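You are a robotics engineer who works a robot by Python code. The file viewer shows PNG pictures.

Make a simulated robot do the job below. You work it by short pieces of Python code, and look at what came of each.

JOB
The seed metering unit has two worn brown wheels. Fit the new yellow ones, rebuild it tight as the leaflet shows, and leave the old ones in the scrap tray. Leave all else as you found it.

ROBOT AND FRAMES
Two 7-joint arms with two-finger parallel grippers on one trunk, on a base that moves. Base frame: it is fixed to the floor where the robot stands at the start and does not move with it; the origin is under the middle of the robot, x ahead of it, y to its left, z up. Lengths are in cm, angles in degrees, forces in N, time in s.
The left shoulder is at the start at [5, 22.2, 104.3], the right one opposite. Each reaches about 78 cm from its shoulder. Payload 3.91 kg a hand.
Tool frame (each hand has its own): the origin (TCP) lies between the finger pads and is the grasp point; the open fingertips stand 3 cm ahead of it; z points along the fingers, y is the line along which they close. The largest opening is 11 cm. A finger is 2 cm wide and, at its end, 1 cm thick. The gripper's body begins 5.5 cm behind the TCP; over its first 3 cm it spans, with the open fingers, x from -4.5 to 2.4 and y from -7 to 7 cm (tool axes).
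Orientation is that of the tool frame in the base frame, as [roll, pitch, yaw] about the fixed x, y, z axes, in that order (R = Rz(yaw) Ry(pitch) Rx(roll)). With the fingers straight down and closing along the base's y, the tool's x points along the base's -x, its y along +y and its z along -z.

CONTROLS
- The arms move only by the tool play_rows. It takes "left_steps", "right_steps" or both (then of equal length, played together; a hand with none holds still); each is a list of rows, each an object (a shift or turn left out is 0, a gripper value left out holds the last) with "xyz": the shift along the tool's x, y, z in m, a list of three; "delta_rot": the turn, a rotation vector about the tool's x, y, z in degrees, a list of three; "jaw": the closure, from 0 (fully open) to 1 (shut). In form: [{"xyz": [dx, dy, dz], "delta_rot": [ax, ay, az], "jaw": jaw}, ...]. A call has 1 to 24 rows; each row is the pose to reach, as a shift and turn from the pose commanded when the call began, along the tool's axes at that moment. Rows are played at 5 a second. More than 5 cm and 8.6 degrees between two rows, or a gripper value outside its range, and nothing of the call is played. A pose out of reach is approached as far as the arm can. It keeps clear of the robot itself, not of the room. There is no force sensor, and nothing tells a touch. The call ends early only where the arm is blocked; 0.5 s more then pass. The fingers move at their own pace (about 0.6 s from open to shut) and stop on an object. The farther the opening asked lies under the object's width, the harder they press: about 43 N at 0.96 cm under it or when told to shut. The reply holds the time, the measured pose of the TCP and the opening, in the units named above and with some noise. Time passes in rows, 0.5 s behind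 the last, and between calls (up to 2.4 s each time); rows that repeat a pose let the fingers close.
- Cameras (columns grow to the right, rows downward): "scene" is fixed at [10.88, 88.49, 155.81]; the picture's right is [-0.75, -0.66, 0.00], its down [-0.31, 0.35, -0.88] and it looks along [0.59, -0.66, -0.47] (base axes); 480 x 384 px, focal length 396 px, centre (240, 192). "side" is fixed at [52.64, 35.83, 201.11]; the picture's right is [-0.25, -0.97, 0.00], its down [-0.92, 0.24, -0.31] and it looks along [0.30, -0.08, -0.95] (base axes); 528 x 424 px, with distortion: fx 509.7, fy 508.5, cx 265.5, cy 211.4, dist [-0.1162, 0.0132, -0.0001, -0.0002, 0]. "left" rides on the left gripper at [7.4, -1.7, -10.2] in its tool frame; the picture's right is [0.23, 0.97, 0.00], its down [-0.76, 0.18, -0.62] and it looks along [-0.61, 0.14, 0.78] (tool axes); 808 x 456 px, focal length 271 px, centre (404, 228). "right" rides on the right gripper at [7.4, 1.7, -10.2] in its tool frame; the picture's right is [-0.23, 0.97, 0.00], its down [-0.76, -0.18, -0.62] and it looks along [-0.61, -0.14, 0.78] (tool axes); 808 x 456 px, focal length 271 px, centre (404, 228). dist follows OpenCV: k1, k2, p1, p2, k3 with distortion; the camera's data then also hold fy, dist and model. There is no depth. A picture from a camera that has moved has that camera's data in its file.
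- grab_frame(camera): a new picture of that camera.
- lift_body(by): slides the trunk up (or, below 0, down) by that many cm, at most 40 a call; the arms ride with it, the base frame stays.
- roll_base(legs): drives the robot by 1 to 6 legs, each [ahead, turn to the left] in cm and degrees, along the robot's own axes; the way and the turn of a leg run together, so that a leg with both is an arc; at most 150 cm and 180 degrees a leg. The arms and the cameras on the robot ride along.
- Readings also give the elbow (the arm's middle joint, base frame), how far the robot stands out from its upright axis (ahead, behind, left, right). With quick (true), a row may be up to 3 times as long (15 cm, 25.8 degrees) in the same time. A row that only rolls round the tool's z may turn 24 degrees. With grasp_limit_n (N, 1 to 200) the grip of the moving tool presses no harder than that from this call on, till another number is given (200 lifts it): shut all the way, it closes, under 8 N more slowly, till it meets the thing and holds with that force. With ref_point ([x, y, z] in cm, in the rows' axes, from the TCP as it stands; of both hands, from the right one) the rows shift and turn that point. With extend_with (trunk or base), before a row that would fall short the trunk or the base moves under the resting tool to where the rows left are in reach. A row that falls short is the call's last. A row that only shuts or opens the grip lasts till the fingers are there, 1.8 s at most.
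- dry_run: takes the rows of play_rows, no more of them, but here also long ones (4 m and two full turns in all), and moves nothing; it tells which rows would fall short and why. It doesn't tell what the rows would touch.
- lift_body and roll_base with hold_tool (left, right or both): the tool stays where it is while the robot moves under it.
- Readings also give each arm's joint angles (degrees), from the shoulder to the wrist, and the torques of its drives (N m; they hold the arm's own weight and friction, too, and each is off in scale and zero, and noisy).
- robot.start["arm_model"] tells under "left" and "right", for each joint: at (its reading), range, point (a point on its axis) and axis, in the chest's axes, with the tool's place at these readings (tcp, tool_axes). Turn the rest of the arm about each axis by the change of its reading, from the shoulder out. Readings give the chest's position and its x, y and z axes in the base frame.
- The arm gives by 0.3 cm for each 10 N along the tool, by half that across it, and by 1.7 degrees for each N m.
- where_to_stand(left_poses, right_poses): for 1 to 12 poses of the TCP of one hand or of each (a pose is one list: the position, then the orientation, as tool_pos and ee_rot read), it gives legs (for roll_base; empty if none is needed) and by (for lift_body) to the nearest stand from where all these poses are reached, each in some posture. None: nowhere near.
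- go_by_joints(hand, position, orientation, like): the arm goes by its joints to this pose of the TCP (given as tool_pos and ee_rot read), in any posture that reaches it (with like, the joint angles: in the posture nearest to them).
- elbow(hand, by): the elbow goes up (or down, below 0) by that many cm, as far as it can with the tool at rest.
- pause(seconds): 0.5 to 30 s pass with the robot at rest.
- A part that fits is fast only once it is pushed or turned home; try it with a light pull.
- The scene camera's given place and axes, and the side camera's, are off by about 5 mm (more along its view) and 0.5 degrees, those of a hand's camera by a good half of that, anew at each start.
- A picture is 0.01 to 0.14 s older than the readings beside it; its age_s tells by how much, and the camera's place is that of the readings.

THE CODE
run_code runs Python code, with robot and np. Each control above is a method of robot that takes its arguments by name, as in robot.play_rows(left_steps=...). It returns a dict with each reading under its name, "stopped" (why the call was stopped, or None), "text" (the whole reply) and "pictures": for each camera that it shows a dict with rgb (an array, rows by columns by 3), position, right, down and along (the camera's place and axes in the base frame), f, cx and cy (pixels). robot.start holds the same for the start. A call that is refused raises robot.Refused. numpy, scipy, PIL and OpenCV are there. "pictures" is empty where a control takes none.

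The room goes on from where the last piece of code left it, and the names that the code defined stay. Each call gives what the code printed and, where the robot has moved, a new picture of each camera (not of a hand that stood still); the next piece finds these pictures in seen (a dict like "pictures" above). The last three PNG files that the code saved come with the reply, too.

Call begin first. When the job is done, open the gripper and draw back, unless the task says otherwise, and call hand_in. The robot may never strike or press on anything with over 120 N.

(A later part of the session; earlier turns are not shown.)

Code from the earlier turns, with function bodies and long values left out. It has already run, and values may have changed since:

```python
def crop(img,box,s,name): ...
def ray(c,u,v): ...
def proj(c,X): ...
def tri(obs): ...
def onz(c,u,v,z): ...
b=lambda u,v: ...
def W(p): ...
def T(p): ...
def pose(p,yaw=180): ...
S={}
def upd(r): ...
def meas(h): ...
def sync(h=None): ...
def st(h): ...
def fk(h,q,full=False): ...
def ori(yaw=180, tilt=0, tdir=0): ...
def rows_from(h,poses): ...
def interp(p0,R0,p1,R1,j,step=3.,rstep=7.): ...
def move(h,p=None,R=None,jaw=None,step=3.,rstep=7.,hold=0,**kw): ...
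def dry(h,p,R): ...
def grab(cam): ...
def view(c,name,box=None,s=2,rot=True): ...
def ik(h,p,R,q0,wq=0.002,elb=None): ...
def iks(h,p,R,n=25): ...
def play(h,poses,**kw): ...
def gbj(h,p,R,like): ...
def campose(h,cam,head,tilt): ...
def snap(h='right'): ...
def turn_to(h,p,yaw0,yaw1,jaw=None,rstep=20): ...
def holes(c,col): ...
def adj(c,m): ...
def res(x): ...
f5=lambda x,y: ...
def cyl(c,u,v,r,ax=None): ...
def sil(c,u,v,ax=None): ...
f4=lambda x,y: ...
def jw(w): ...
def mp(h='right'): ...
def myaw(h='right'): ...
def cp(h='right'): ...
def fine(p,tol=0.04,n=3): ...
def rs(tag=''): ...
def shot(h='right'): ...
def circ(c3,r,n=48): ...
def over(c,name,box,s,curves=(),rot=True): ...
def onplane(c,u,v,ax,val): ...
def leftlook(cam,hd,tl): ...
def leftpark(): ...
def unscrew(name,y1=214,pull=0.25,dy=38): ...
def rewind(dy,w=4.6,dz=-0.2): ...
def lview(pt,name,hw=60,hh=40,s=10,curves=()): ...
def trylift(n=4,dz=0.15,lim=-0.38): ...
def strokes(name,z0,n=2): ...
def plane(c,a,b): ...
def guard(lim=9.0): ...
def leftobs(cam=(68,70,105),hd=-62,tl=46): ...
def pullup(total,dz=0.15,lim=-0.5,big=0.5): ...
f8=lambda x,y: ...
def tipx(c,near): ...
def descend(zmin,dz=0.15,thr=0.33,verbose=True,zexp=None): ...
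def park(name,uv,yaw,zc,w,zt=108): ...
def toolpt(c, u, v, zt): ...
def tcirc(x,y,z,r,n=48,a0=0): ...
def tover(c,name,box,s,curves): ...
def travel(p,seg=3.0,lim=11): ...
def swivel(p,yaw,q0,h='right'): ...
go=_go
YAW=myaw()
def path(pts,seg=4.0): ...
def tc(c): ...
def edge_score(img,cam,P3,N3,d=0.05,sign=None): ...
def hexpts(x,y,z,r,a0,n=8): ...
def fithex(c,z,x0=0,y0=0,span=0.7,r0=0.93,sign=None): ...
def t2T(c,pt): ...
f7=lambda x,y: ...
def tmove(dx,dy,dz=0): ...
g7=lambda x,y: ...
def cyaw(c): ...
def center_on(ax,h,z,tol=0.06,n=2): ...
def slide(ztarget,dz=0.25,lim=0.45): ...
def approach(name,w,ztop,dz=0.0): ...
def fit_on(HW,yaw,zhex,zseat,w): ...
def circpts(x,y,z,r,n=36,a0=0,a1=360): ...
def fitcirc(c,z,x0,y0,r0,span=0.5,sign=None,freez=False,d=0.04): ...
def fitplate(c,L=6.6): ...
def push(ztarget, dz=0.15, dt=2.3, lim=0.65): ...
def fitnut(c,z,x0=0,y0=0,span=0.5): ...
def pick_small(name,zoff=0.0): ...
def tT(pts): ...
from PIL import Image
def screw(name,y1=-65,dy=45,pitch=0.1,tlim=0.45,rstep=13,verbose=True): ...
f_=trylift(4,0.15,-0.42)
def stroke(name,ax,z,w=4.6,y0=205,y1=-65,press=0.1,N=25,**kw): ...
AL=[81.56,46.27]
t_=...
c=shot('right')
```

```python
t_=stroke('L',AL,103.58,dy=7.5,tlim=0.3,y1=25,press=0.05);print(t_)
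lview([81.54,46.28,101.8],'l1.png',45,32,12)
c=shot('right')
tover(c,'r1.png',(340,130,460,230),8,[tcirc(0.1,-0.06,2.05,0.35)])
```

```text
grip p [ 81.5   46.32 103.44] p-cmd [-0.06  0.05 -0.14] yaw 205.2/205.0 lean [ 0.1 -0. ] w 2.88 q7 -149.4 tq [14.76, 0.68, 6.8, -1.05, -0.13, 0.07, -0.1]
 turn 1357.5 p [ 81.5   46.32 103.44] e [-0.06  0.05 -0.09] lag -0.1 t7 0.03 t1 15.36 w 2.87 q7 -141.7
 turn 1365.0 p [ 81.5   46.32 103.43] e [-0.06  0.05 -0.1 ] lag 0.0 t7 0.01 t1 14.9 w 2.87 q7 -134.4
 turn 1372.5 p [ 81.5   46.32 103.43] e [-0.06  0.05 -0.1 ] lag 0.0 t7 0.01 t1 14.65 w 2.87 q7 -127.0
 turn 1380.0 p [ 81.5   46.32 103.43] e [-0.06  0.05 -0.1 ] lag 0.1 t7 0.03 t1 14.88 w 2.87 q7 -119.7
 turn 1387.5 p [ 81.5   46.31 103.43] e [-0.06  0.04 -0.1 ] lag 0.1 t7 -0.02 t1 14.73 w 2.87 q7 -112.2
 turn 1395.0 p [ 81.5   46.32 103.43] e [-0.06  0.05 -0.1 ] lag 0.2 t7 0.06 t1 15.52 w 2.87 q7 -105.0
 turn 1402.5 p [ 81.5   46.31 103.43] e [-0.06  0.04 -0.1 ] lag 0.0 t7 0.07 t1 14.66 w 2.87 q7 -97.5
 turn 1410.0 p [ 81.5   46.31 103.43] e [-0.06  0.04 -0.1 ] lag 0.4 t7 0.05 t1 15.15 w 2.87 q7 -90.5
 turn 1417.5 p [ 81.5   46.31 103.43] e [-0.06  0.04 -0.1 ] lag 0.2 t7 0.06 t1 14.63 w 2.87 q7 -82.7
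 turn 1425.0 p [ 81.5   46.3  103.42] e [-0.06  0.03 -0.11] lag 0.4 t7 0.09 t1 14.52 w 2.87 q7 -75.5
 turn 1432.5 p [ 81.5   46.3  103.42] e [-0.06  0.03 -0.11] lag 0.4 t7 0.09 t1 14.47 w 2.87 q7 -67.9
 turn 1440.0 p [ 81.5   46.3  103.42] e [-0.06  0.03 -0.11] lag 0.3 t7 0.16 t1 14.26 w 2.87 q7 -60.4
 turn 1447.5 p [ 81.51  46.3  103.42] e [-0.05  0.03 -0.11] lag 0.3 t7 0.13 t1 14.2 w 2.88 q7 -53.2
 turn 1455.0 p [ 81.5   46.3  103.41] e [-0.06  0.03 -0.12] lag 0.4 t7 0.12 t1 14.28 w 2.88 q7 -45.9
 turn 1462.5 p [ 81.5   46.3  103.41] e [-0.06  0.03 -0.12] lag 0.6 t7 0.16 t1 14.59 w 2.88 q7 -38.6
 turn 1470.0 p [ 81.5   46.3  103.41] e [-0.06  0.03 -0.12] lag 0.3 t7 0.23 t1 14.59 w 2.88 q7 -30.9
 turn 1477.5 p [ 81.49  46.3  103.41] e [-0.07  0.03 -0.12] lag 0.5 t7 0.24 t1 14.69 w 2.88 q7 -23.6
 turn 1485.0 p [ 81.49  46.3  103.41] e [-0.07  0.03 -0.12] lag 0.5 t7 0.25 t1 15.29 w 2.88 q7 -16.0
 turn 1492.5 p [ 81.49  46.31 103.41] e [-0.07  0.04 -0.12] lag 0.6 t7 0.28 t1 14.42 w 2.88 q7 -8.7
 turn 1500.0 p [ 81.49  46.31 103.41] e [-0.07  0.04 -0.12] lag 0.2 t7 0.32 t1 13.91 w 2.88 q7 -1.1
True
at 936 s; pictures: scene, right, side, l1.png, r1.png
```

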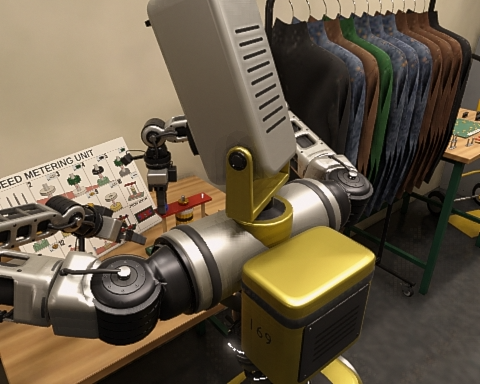

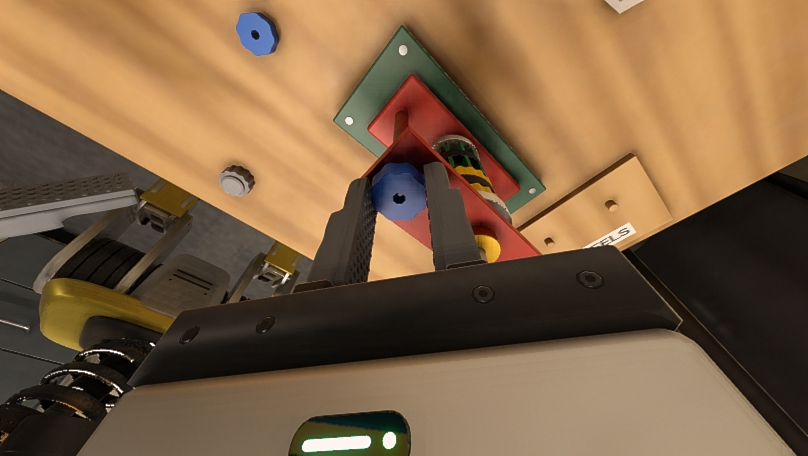

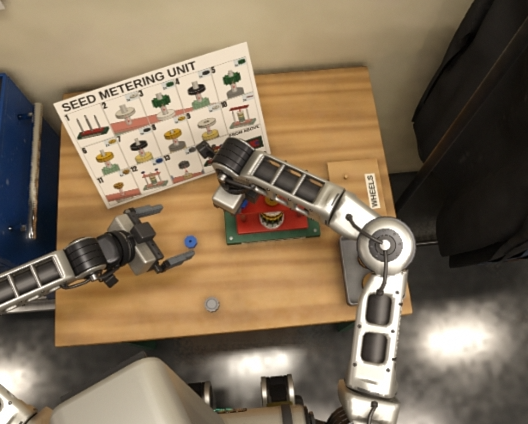

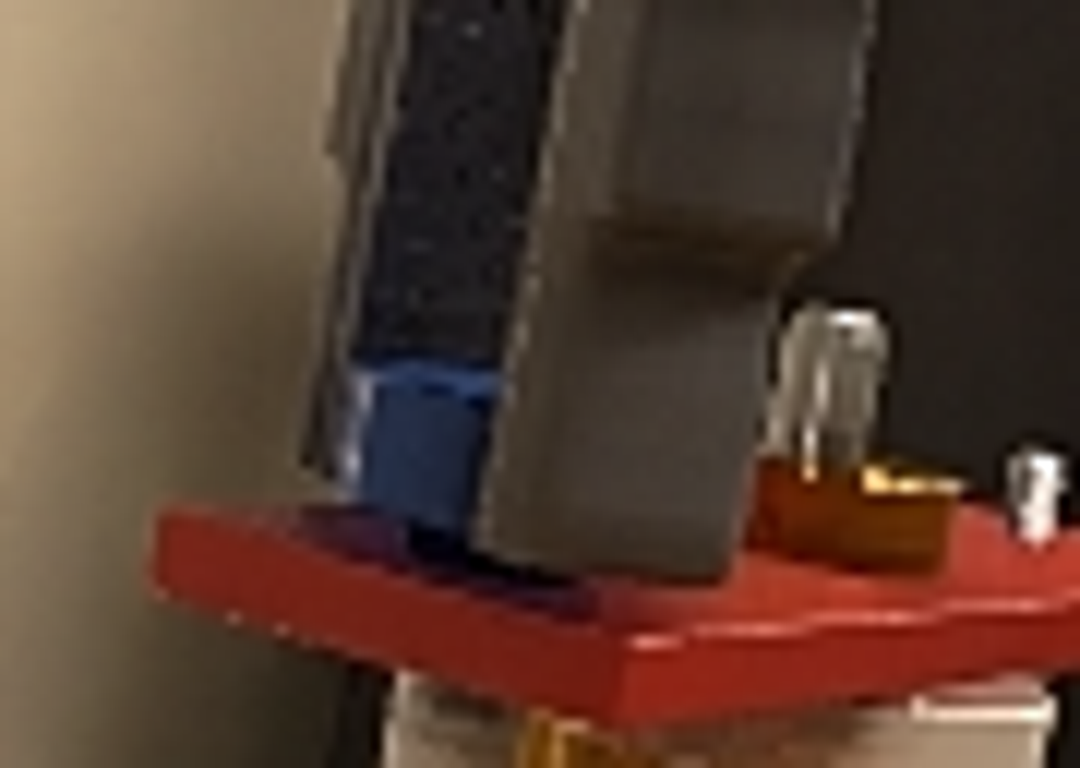

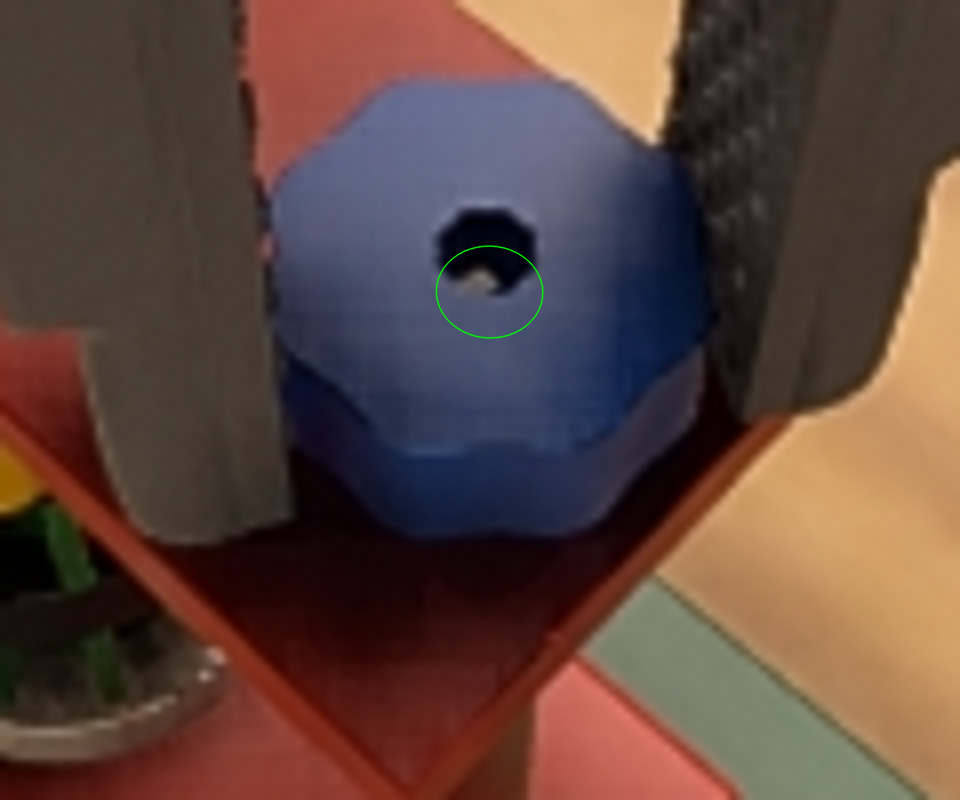

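```python
t_=screw('L',y1=YAW-40,dy=4,tlim=0.44);print(t_)
c=shot('right')
tover(c,'r1.png',(340,130,460,230),8,[tcirc(0.1,-0.06,2.05,0.35)])
```

```text
turn 1504.0 p [ 81.49  46.31 103.41] e [-0.07  0.04 -0.12] lag 0.8 t7 0.24 t1 14.46 w 2.88 q7 2.4
 turn 1508.0 p [ 81.49  46.31 103.41] e [-0.07  0.04 -0.12] lag 0.6 t7 0.3 t1 14.25 w 2.88 q7 6.6
 turn 1512.0 p [ 81.49  46.31 103.41] e [-0.07  0.04 -0.12] lag 0.7 t7 0.31 t1 14.11 w 2.88 q7 10.3
 turn 1516.0 p [ 81.49  46.31 103.41] e [-0.07  0.04 -0.12] lag 0.5 t7 0.32 t1 13.99 w 2.88 q7 14.5
 turn 1520.0 p [ 81.5   46.32 103.4 ] e [-0.06  0.05 -0.13] lag 0.6 t7 0.33 t1 14.43 w 2.88 q7 18.3
 turn 1524.0 p [ 81.52  46.34 103.4 ] e [-0.04  0.07 -0.13] lag 0.7 t7 0.33 t1 14.26 w 2.88 q7 22.0
 turn 1528.0 p [ 81.53  46.34 103.4 ] e [-0.03  0.07 -0.13] lag 0.8 t7 0.31 t1 14.33 w 2.88 q7 26.0
 turn 1532.0 p [ 81.52  46.33 103.4 ] e [-0.04  0.06 -0.13] lag 0.7 t7 0.37 t1 13.73 w 2.88 q7 29.7
 turn 1536.0 p [ 81.52  46.33 103.4 ] e [-0.04  0.06 -0.13] lag 0.8 t7 0.32 t1 13.31 w 2.89 q7 33.6
 turn 1540.0 p [ 81.52  46.33 103.4 ] e [-0.04  0.06 -0.13] lag 0.8 t7 0.4 t1 14.35 w 2.89 q7 37.5
False
at 941 s; pictures: scene, right, side, r1.png
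```

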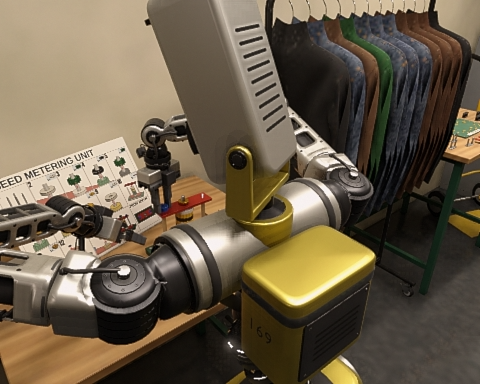

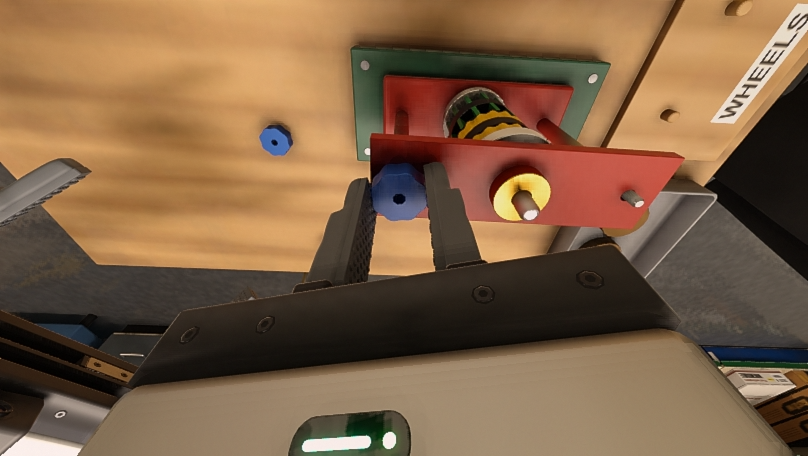

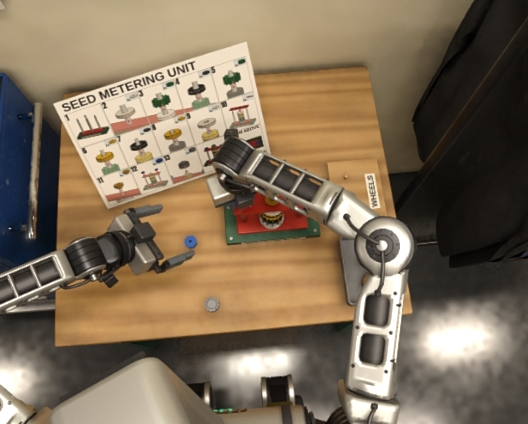

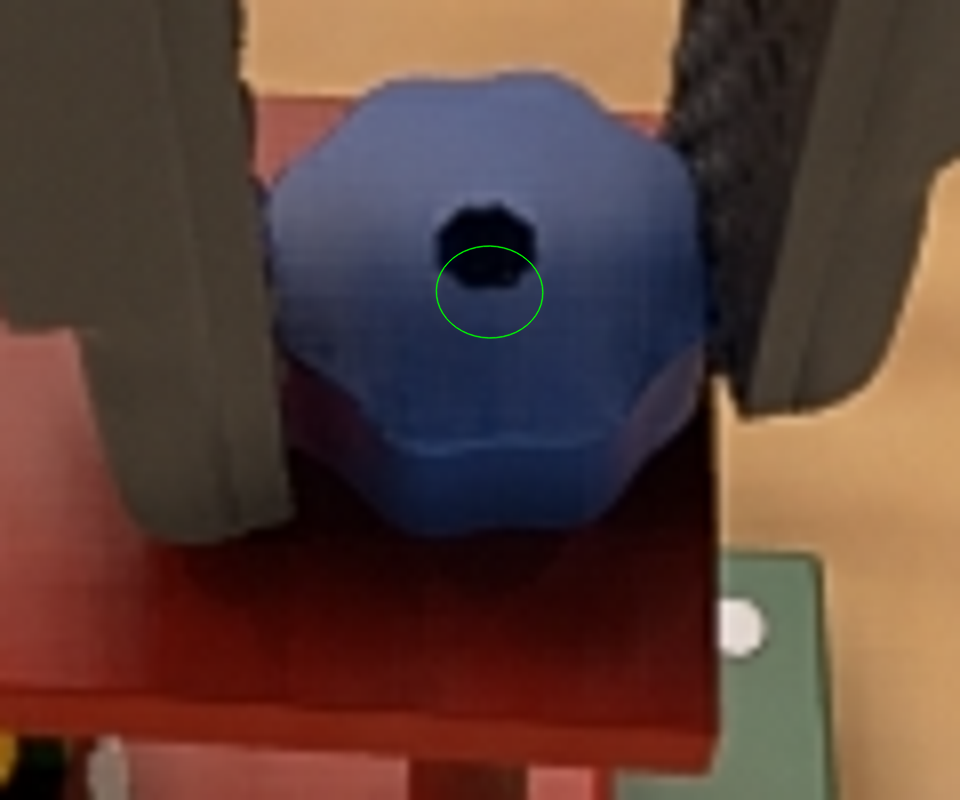

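```python
go(w=4.8,hold=2);go(dp=[0,0,4.5],step=1.5)
lview([81.54,44.28,101.0],'l1.png',60,36,9)
leftpark()
go([81.5,46.3,108.5])
c=approach('R',4.8,None);rs()
Image.fromarray(c['rgb']).save('r0.png')
print(fitnut(c,3.45), fitnut(c,3.65))
tover(c,'r1.png',(340,110,460,220),8,[tcirc(0,-0.1,3.45,0.35)])
```

```text
p [78.34 58.96 90.07] p-cmd [ 0.19  0.07 -0.01] yaw 150.0/150.0 lean [0.1 0. ] w 4.76 q7 -84.2 tq [14.91, 0.24, 5.98, -0.09, -0.04, 0.09, 0.0]
[ 0.23 -0.16  0.32] [ 0.13 -0.19  0.32]
at 953 s; pictures: scene, right, left, side, l1.png, r0.png, r1.png
```

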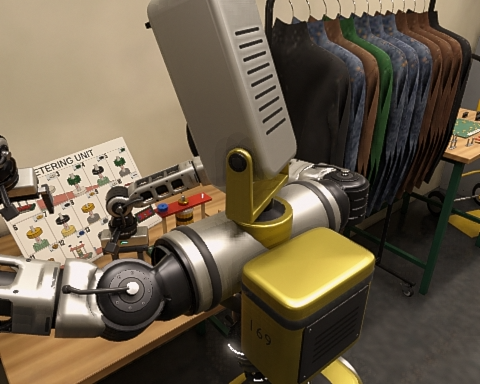

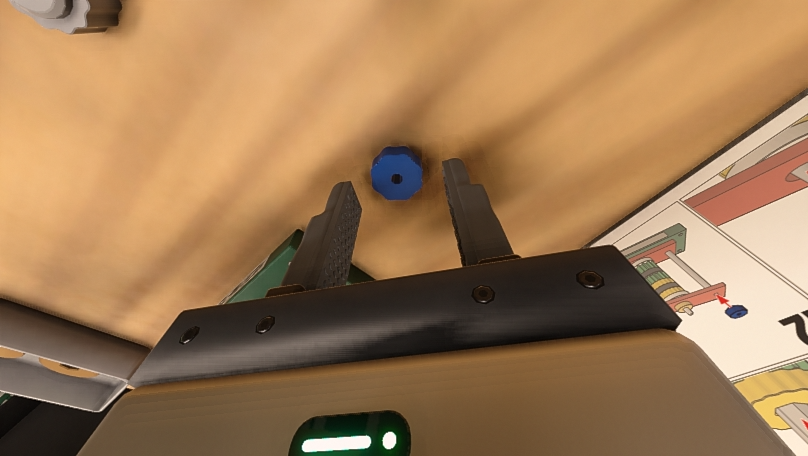

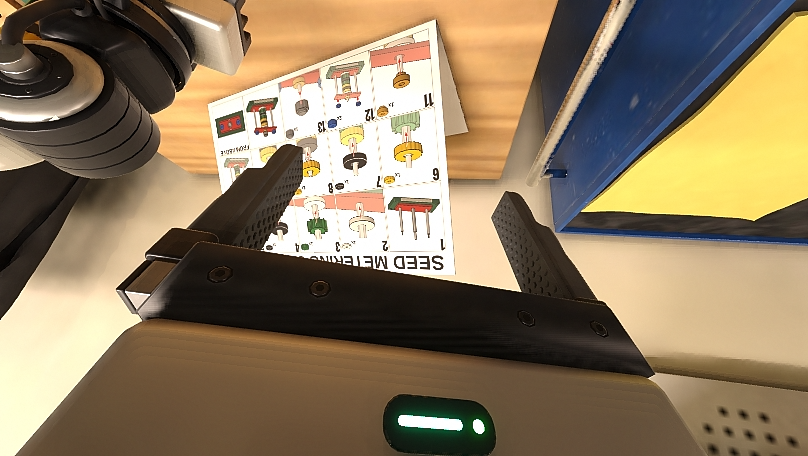

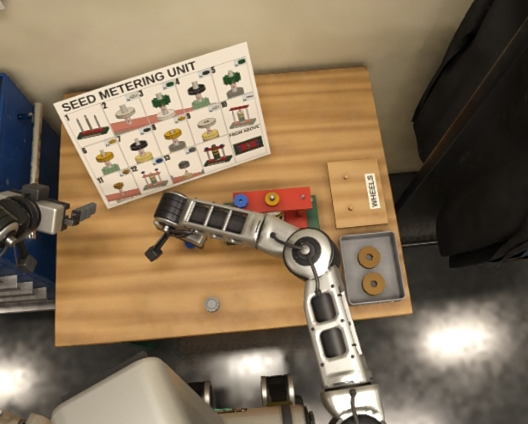

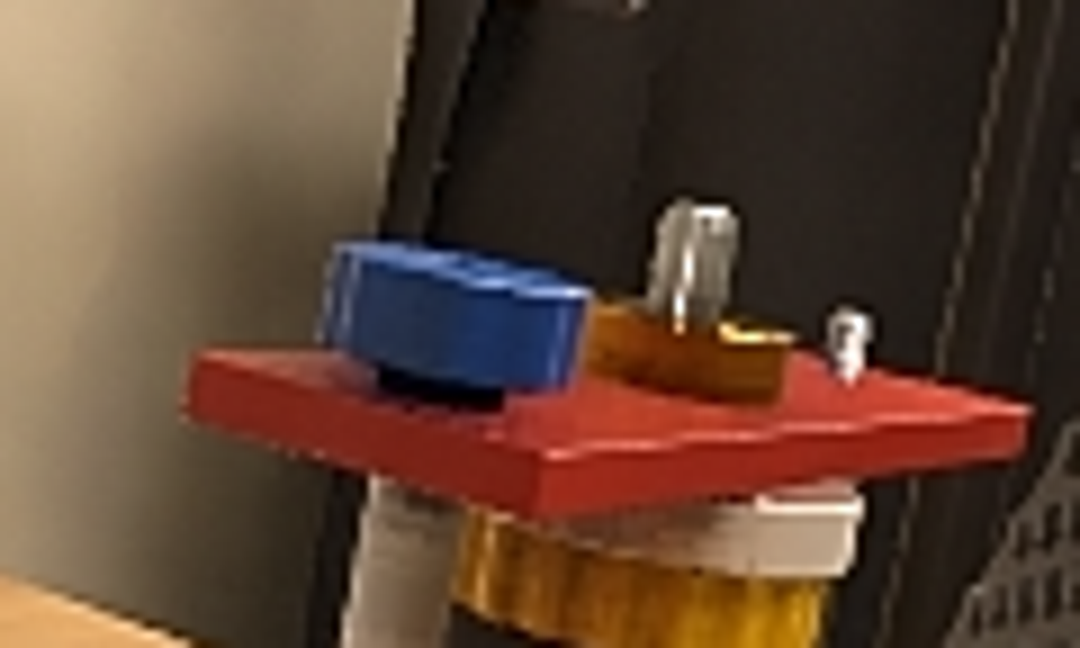

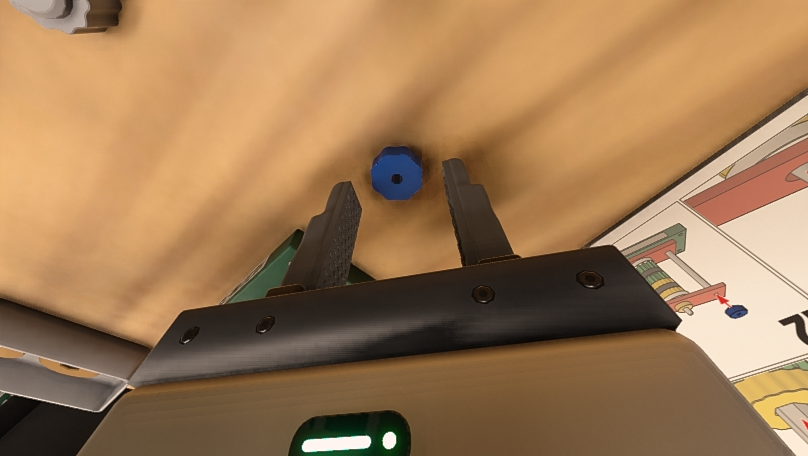

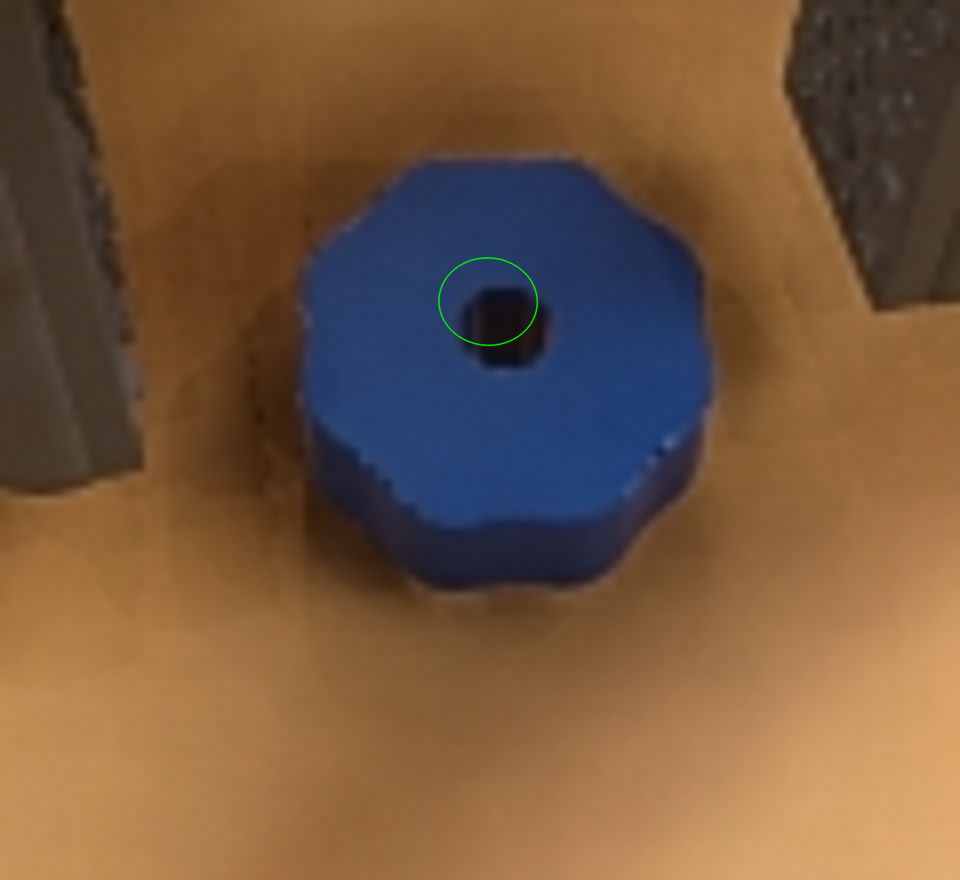

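```python
tmove(0.13,-0.09);c=shot();print(fitnut(c,mp()[2]-86.45));rs()
pick_small('R',-0.05);rs()
c=shot();print(fitnut(c,1.85),fitnut(c,2.0))
tover(c,'r1.png',(340,130,460,230),8,[tcirc(0,-0.1,1.85,0.35)])
```

```text
[ 0.07 -0.02  0.32]
 p [78.13 59.01 89.99] p-cmd [ 0.14  0.13 -0.09] yaw 150.0/150.0 lean [ 0.2 -0. ] w 4.76 q7 -83.8 tq [15.18, 0.38, 5.87, -0.27, -0.12, 0.03, -0.02]
 p [78.23 58.74 88.22] p-cmd [ 0.24 -0.14 -0.21] yaw 149.9/150.0 lean [ 0.1 -0.1] w 4.76 q7 -84.2 tq [14.32, -0.74, 5.81, -0.37, -0.2, -0.05, -0.03]
grip p [78.14 58.92 88.5 ] p-cmd [0.15 0.04 0.07] yaw 149.9/150.0 lean [0.1 0. ] w 2.87 q7 -84.2 tq [14.13, 0.05, 5.54, -0.68, -0.09, 0.0, -0.02]
 p [ 77.74  58.94 108.38] p-cmd [-0.25  0.06 -0.12] yaw 150.0/150.0 lean [0.1 0. ] w 2.82 q7 -84.3 tq [14.47, 2.2, 5.84, -1.17, -0.17, 0.06, 0.03]
[ 0.13 -0.08  0.32] [ 0.04 -0.11  0.33]
at 958 s; pictures: scene, right, side, r1.png
```

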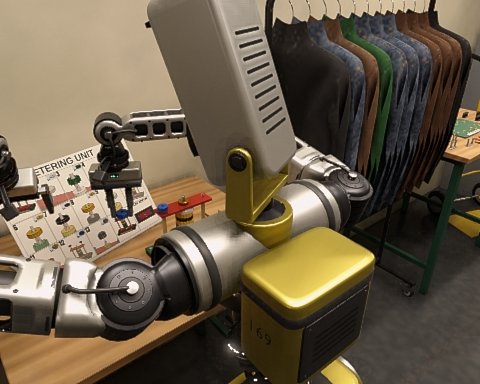

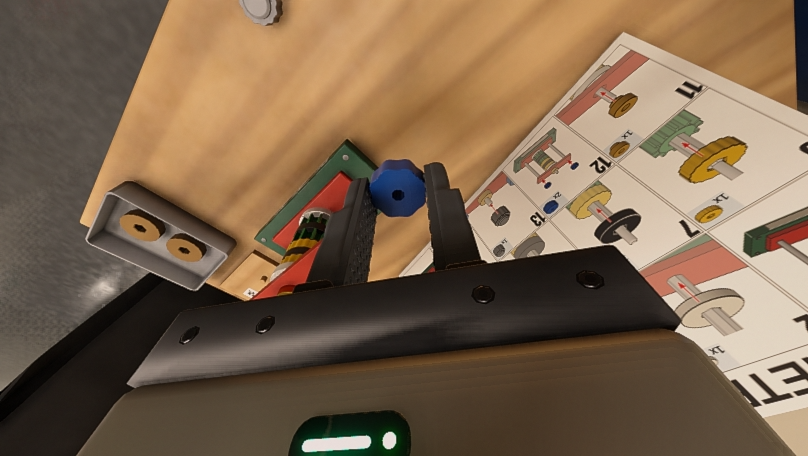

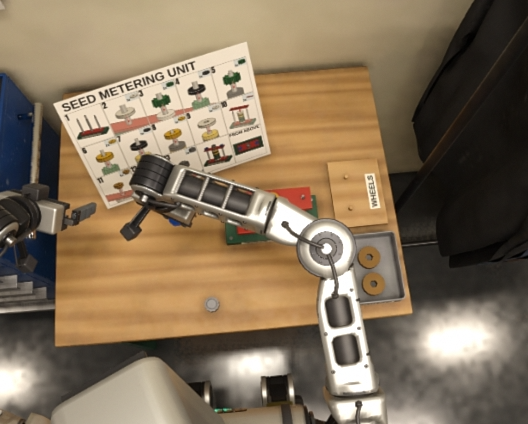

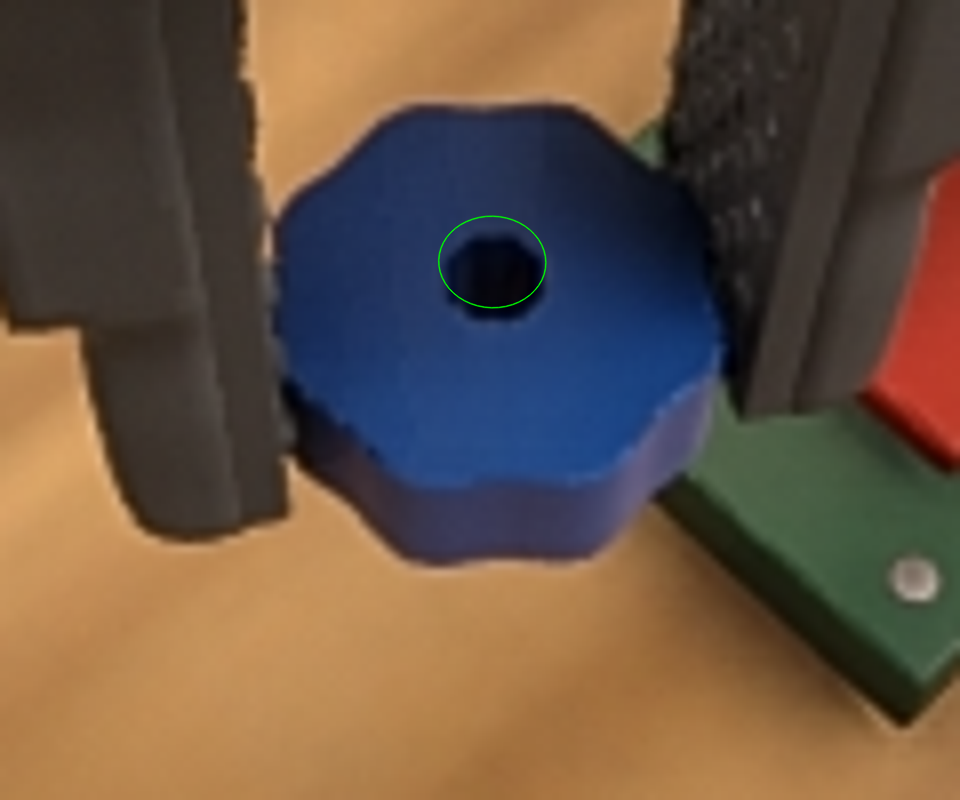

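```python
go(yaw=205,rstep=22)
path([[81.5,46,108.5],[81.5,40,108.5],[81.45,33.15,108.5]])
go(dp=[0,0,-1.3],hold=1);rs();print(T(np.array(S['right_elbow'])) if 'right_elbow' in S else list(S))
leftobs((68,64,104.5),-66,46)
lview([81.4,33.1,102.0],'l1.png',60,40,9)
c=shot()
tover(c,'r1.png',(340,110,460,230),8,[tcirc(0.04,-0.1,2.0,0.35),tT(circ([81.4,33.1],101.15,0.3)) if False else tcirc(0.04,-0.1,mp()[2]-101.15,0.3),tcirc(0.04,-0.1,mp()[2]-100.05,0.3)])
```

```text
min rack gap 18.9 elbow [ 59.25  14.9  125.2 ]
 p [ 81.5   32.9  107.17] p-cmd [ 0.05 -0.25 -0.03] yaw 204.9/205.0 lean [ 0.1 -0.2] w 2.82 q7 -161.4 tq [14.11, -0.39, 6.69, -0.42, -0.11, 0.0, 0.05]
[ 59.33  14.7  124.04]
at 970 s; pictures: scene, right, left, side, l1.png, r1.png
```

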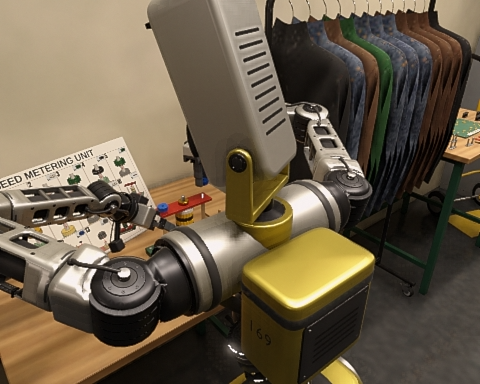

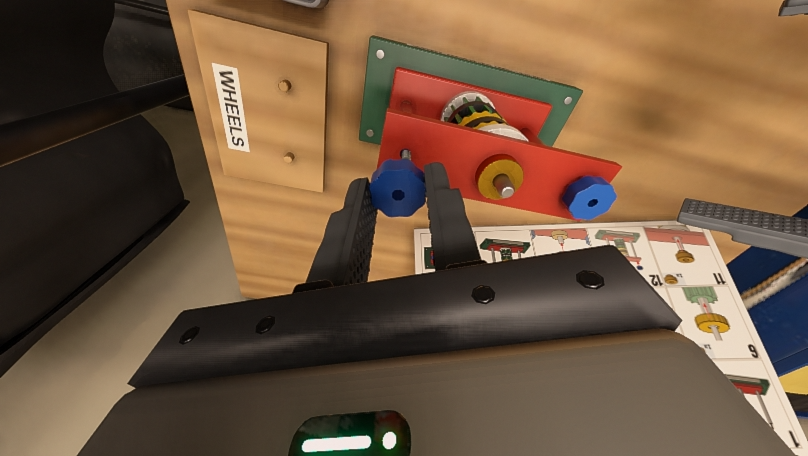

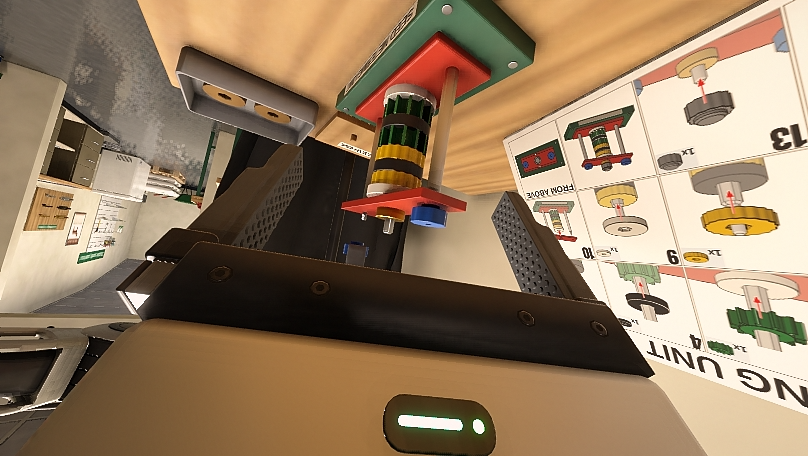

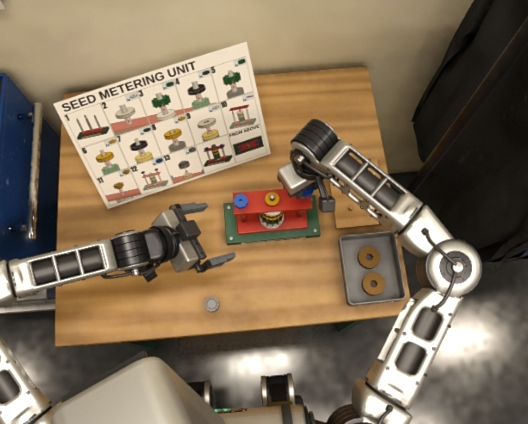

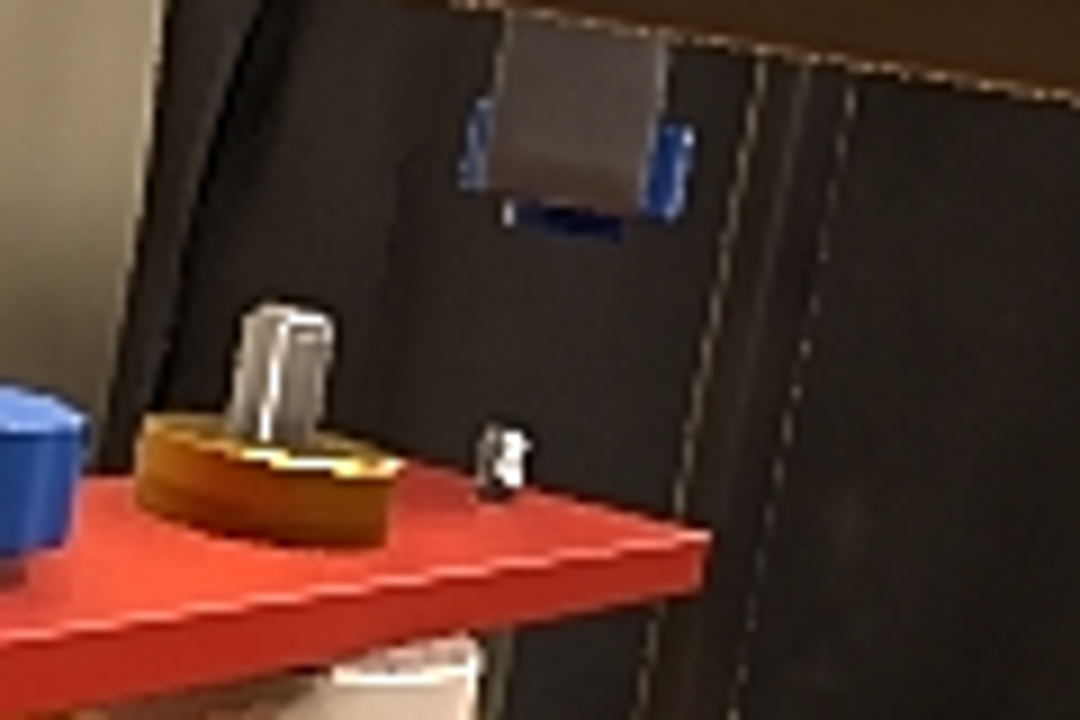

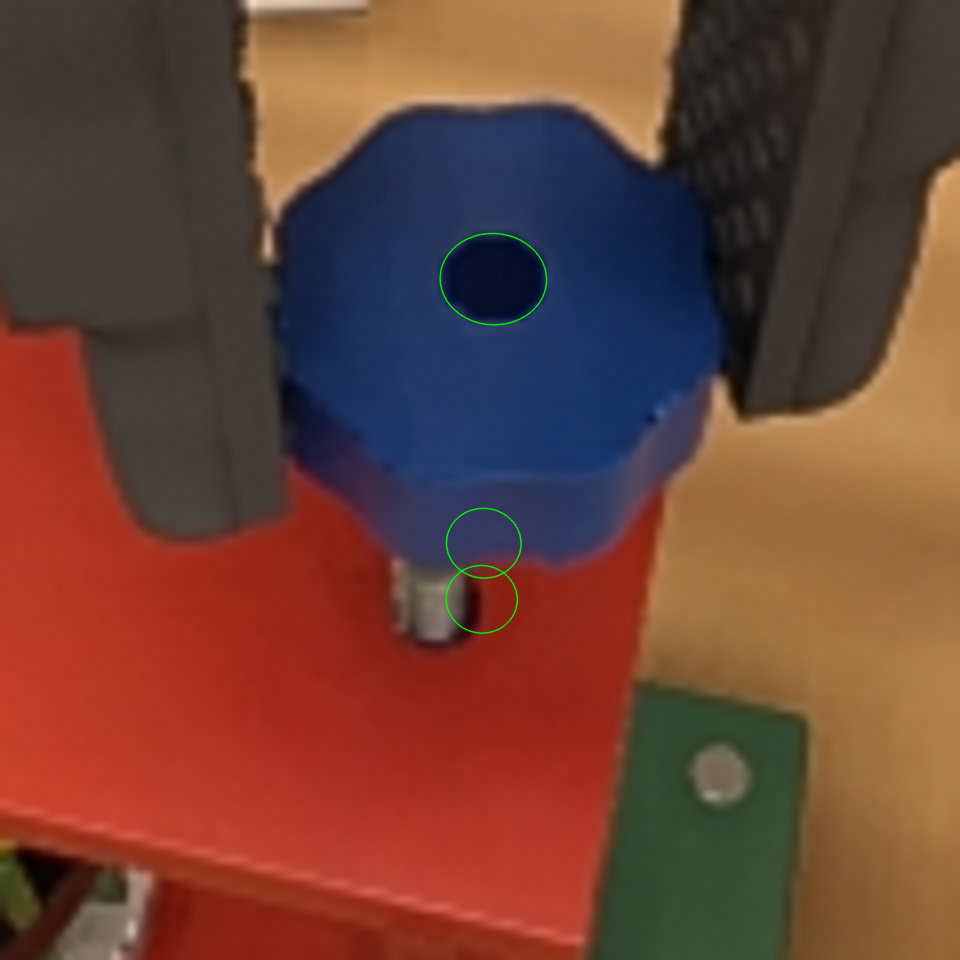

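```python
go(dp=[0.11,0.42,-0.8],hold=1);rs()
def vline(x,y,z0,z1): return np.array([W([x,y,z0]),W([x,y,z1])])
lview([81.4,33.1,102.0],'l1.png',45,32,12)
c=shot()
tover(c,'r1.png',(340,110,460,230),8,[tcirc(0.04,-0.1,2.0,0.35),tcirc(0.04,-0.1,mp()[2]-101.15,0.3),tcirc(0.04,-0.1,mp()[2]-100.05,0.3)])
```

```text
p [ 81.78  33.36 106.31] p-cmd [ 0.22 -0.21 -0.09] yaw 204.9/205.0 lean [-0.  -0.2] w 2.82 q7 -161.0 tq [13.92, -0.35, 6.71, -1.06, -0.06, -0.03, -0.1]
at 970 s; pictures: scene, right, side, l1.png, r1.png
```

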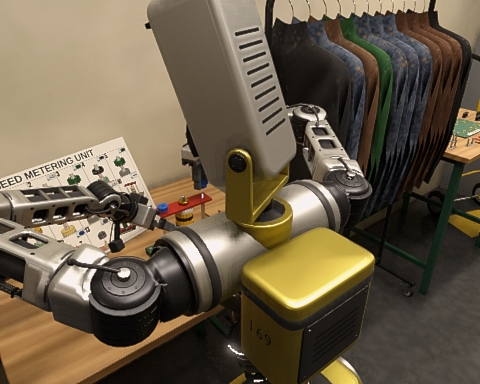

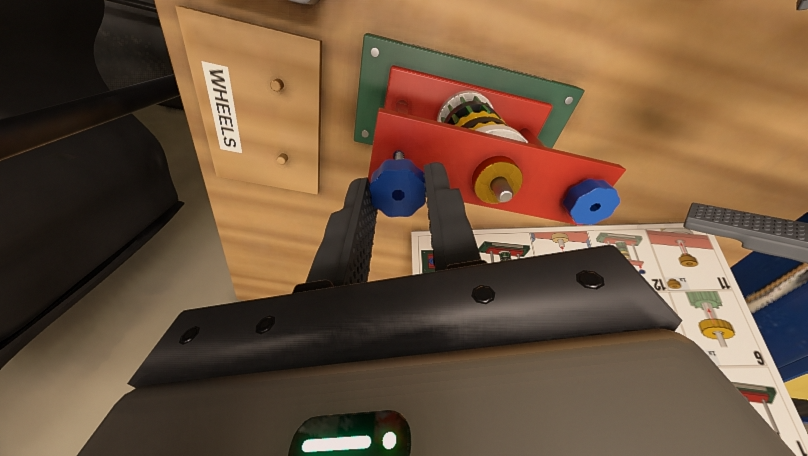

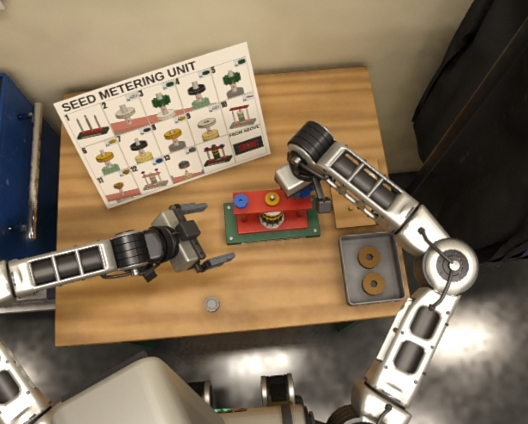

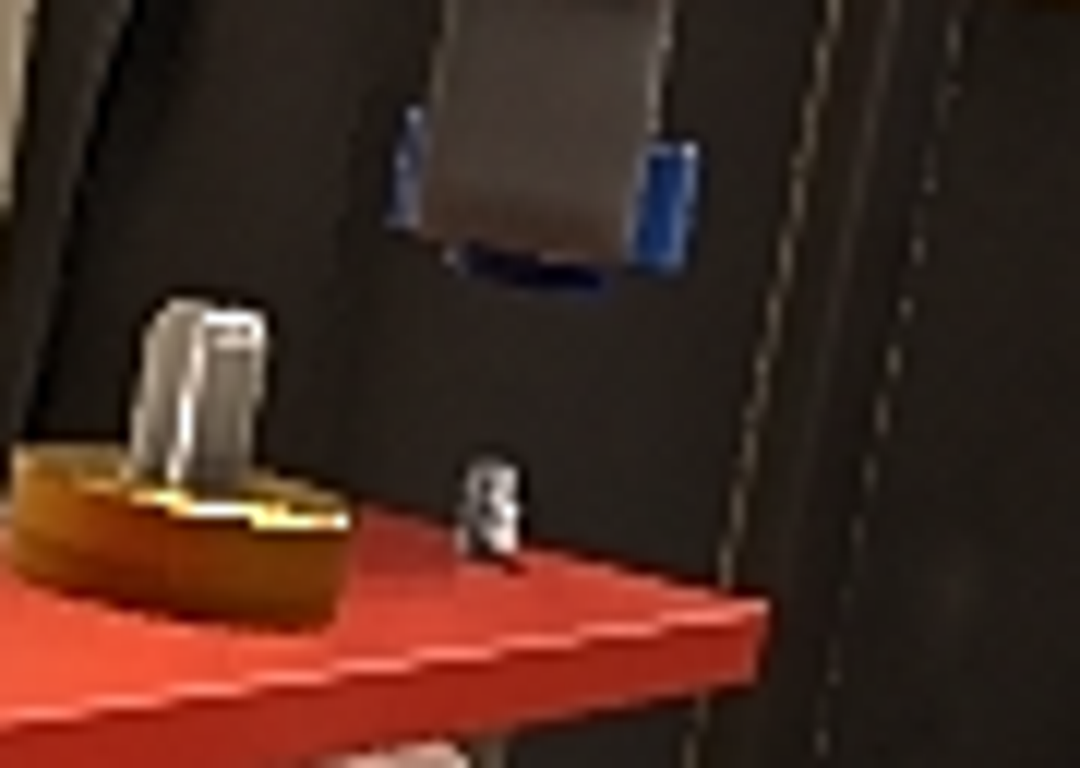

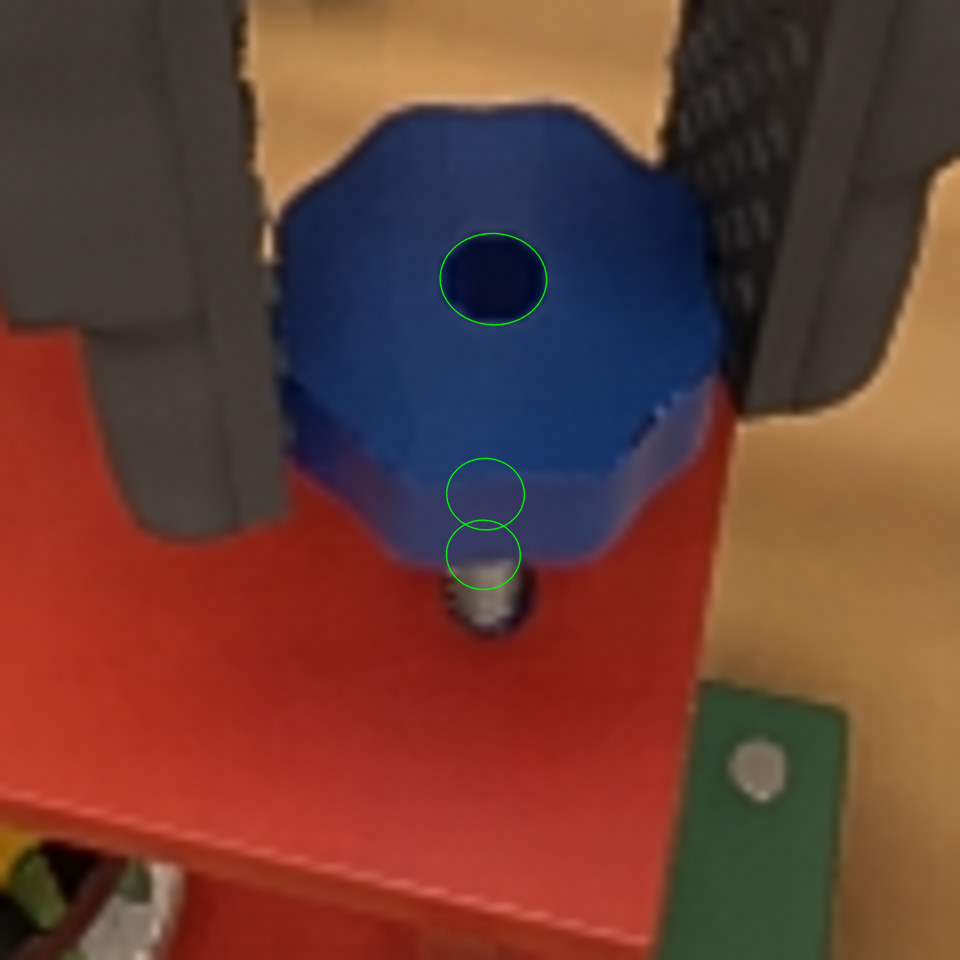

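```python
tmove(0.08,-0.02,-1.3);rs()
lview([81.4,33.1,102.0],'l1.png',45,32,12)
c=shot()
tover(c,'r1.png',(340,110,460,230),8,[tcirc(0.04,-0.1,2.0,0.35),tcirc(0.04,-0.1,mp()[2]-101.15,0.3),tcirc(0.04,-0.1,mp()[2]-100.05,0.3)])
```

```text
p [ 81.55  33.41 105.15] p-cmd [ 0.06 -0.11  0.05] yaw 204.9/205.0 lean [ 0.  -0.1] w 2.82 q7 -160.6 tq [14.36, -1.2, 6.68, -0.99, -0.05, 0.14, -0.08]
at 971 s; pictures: scene, right, side, l1.png, r1.png
```

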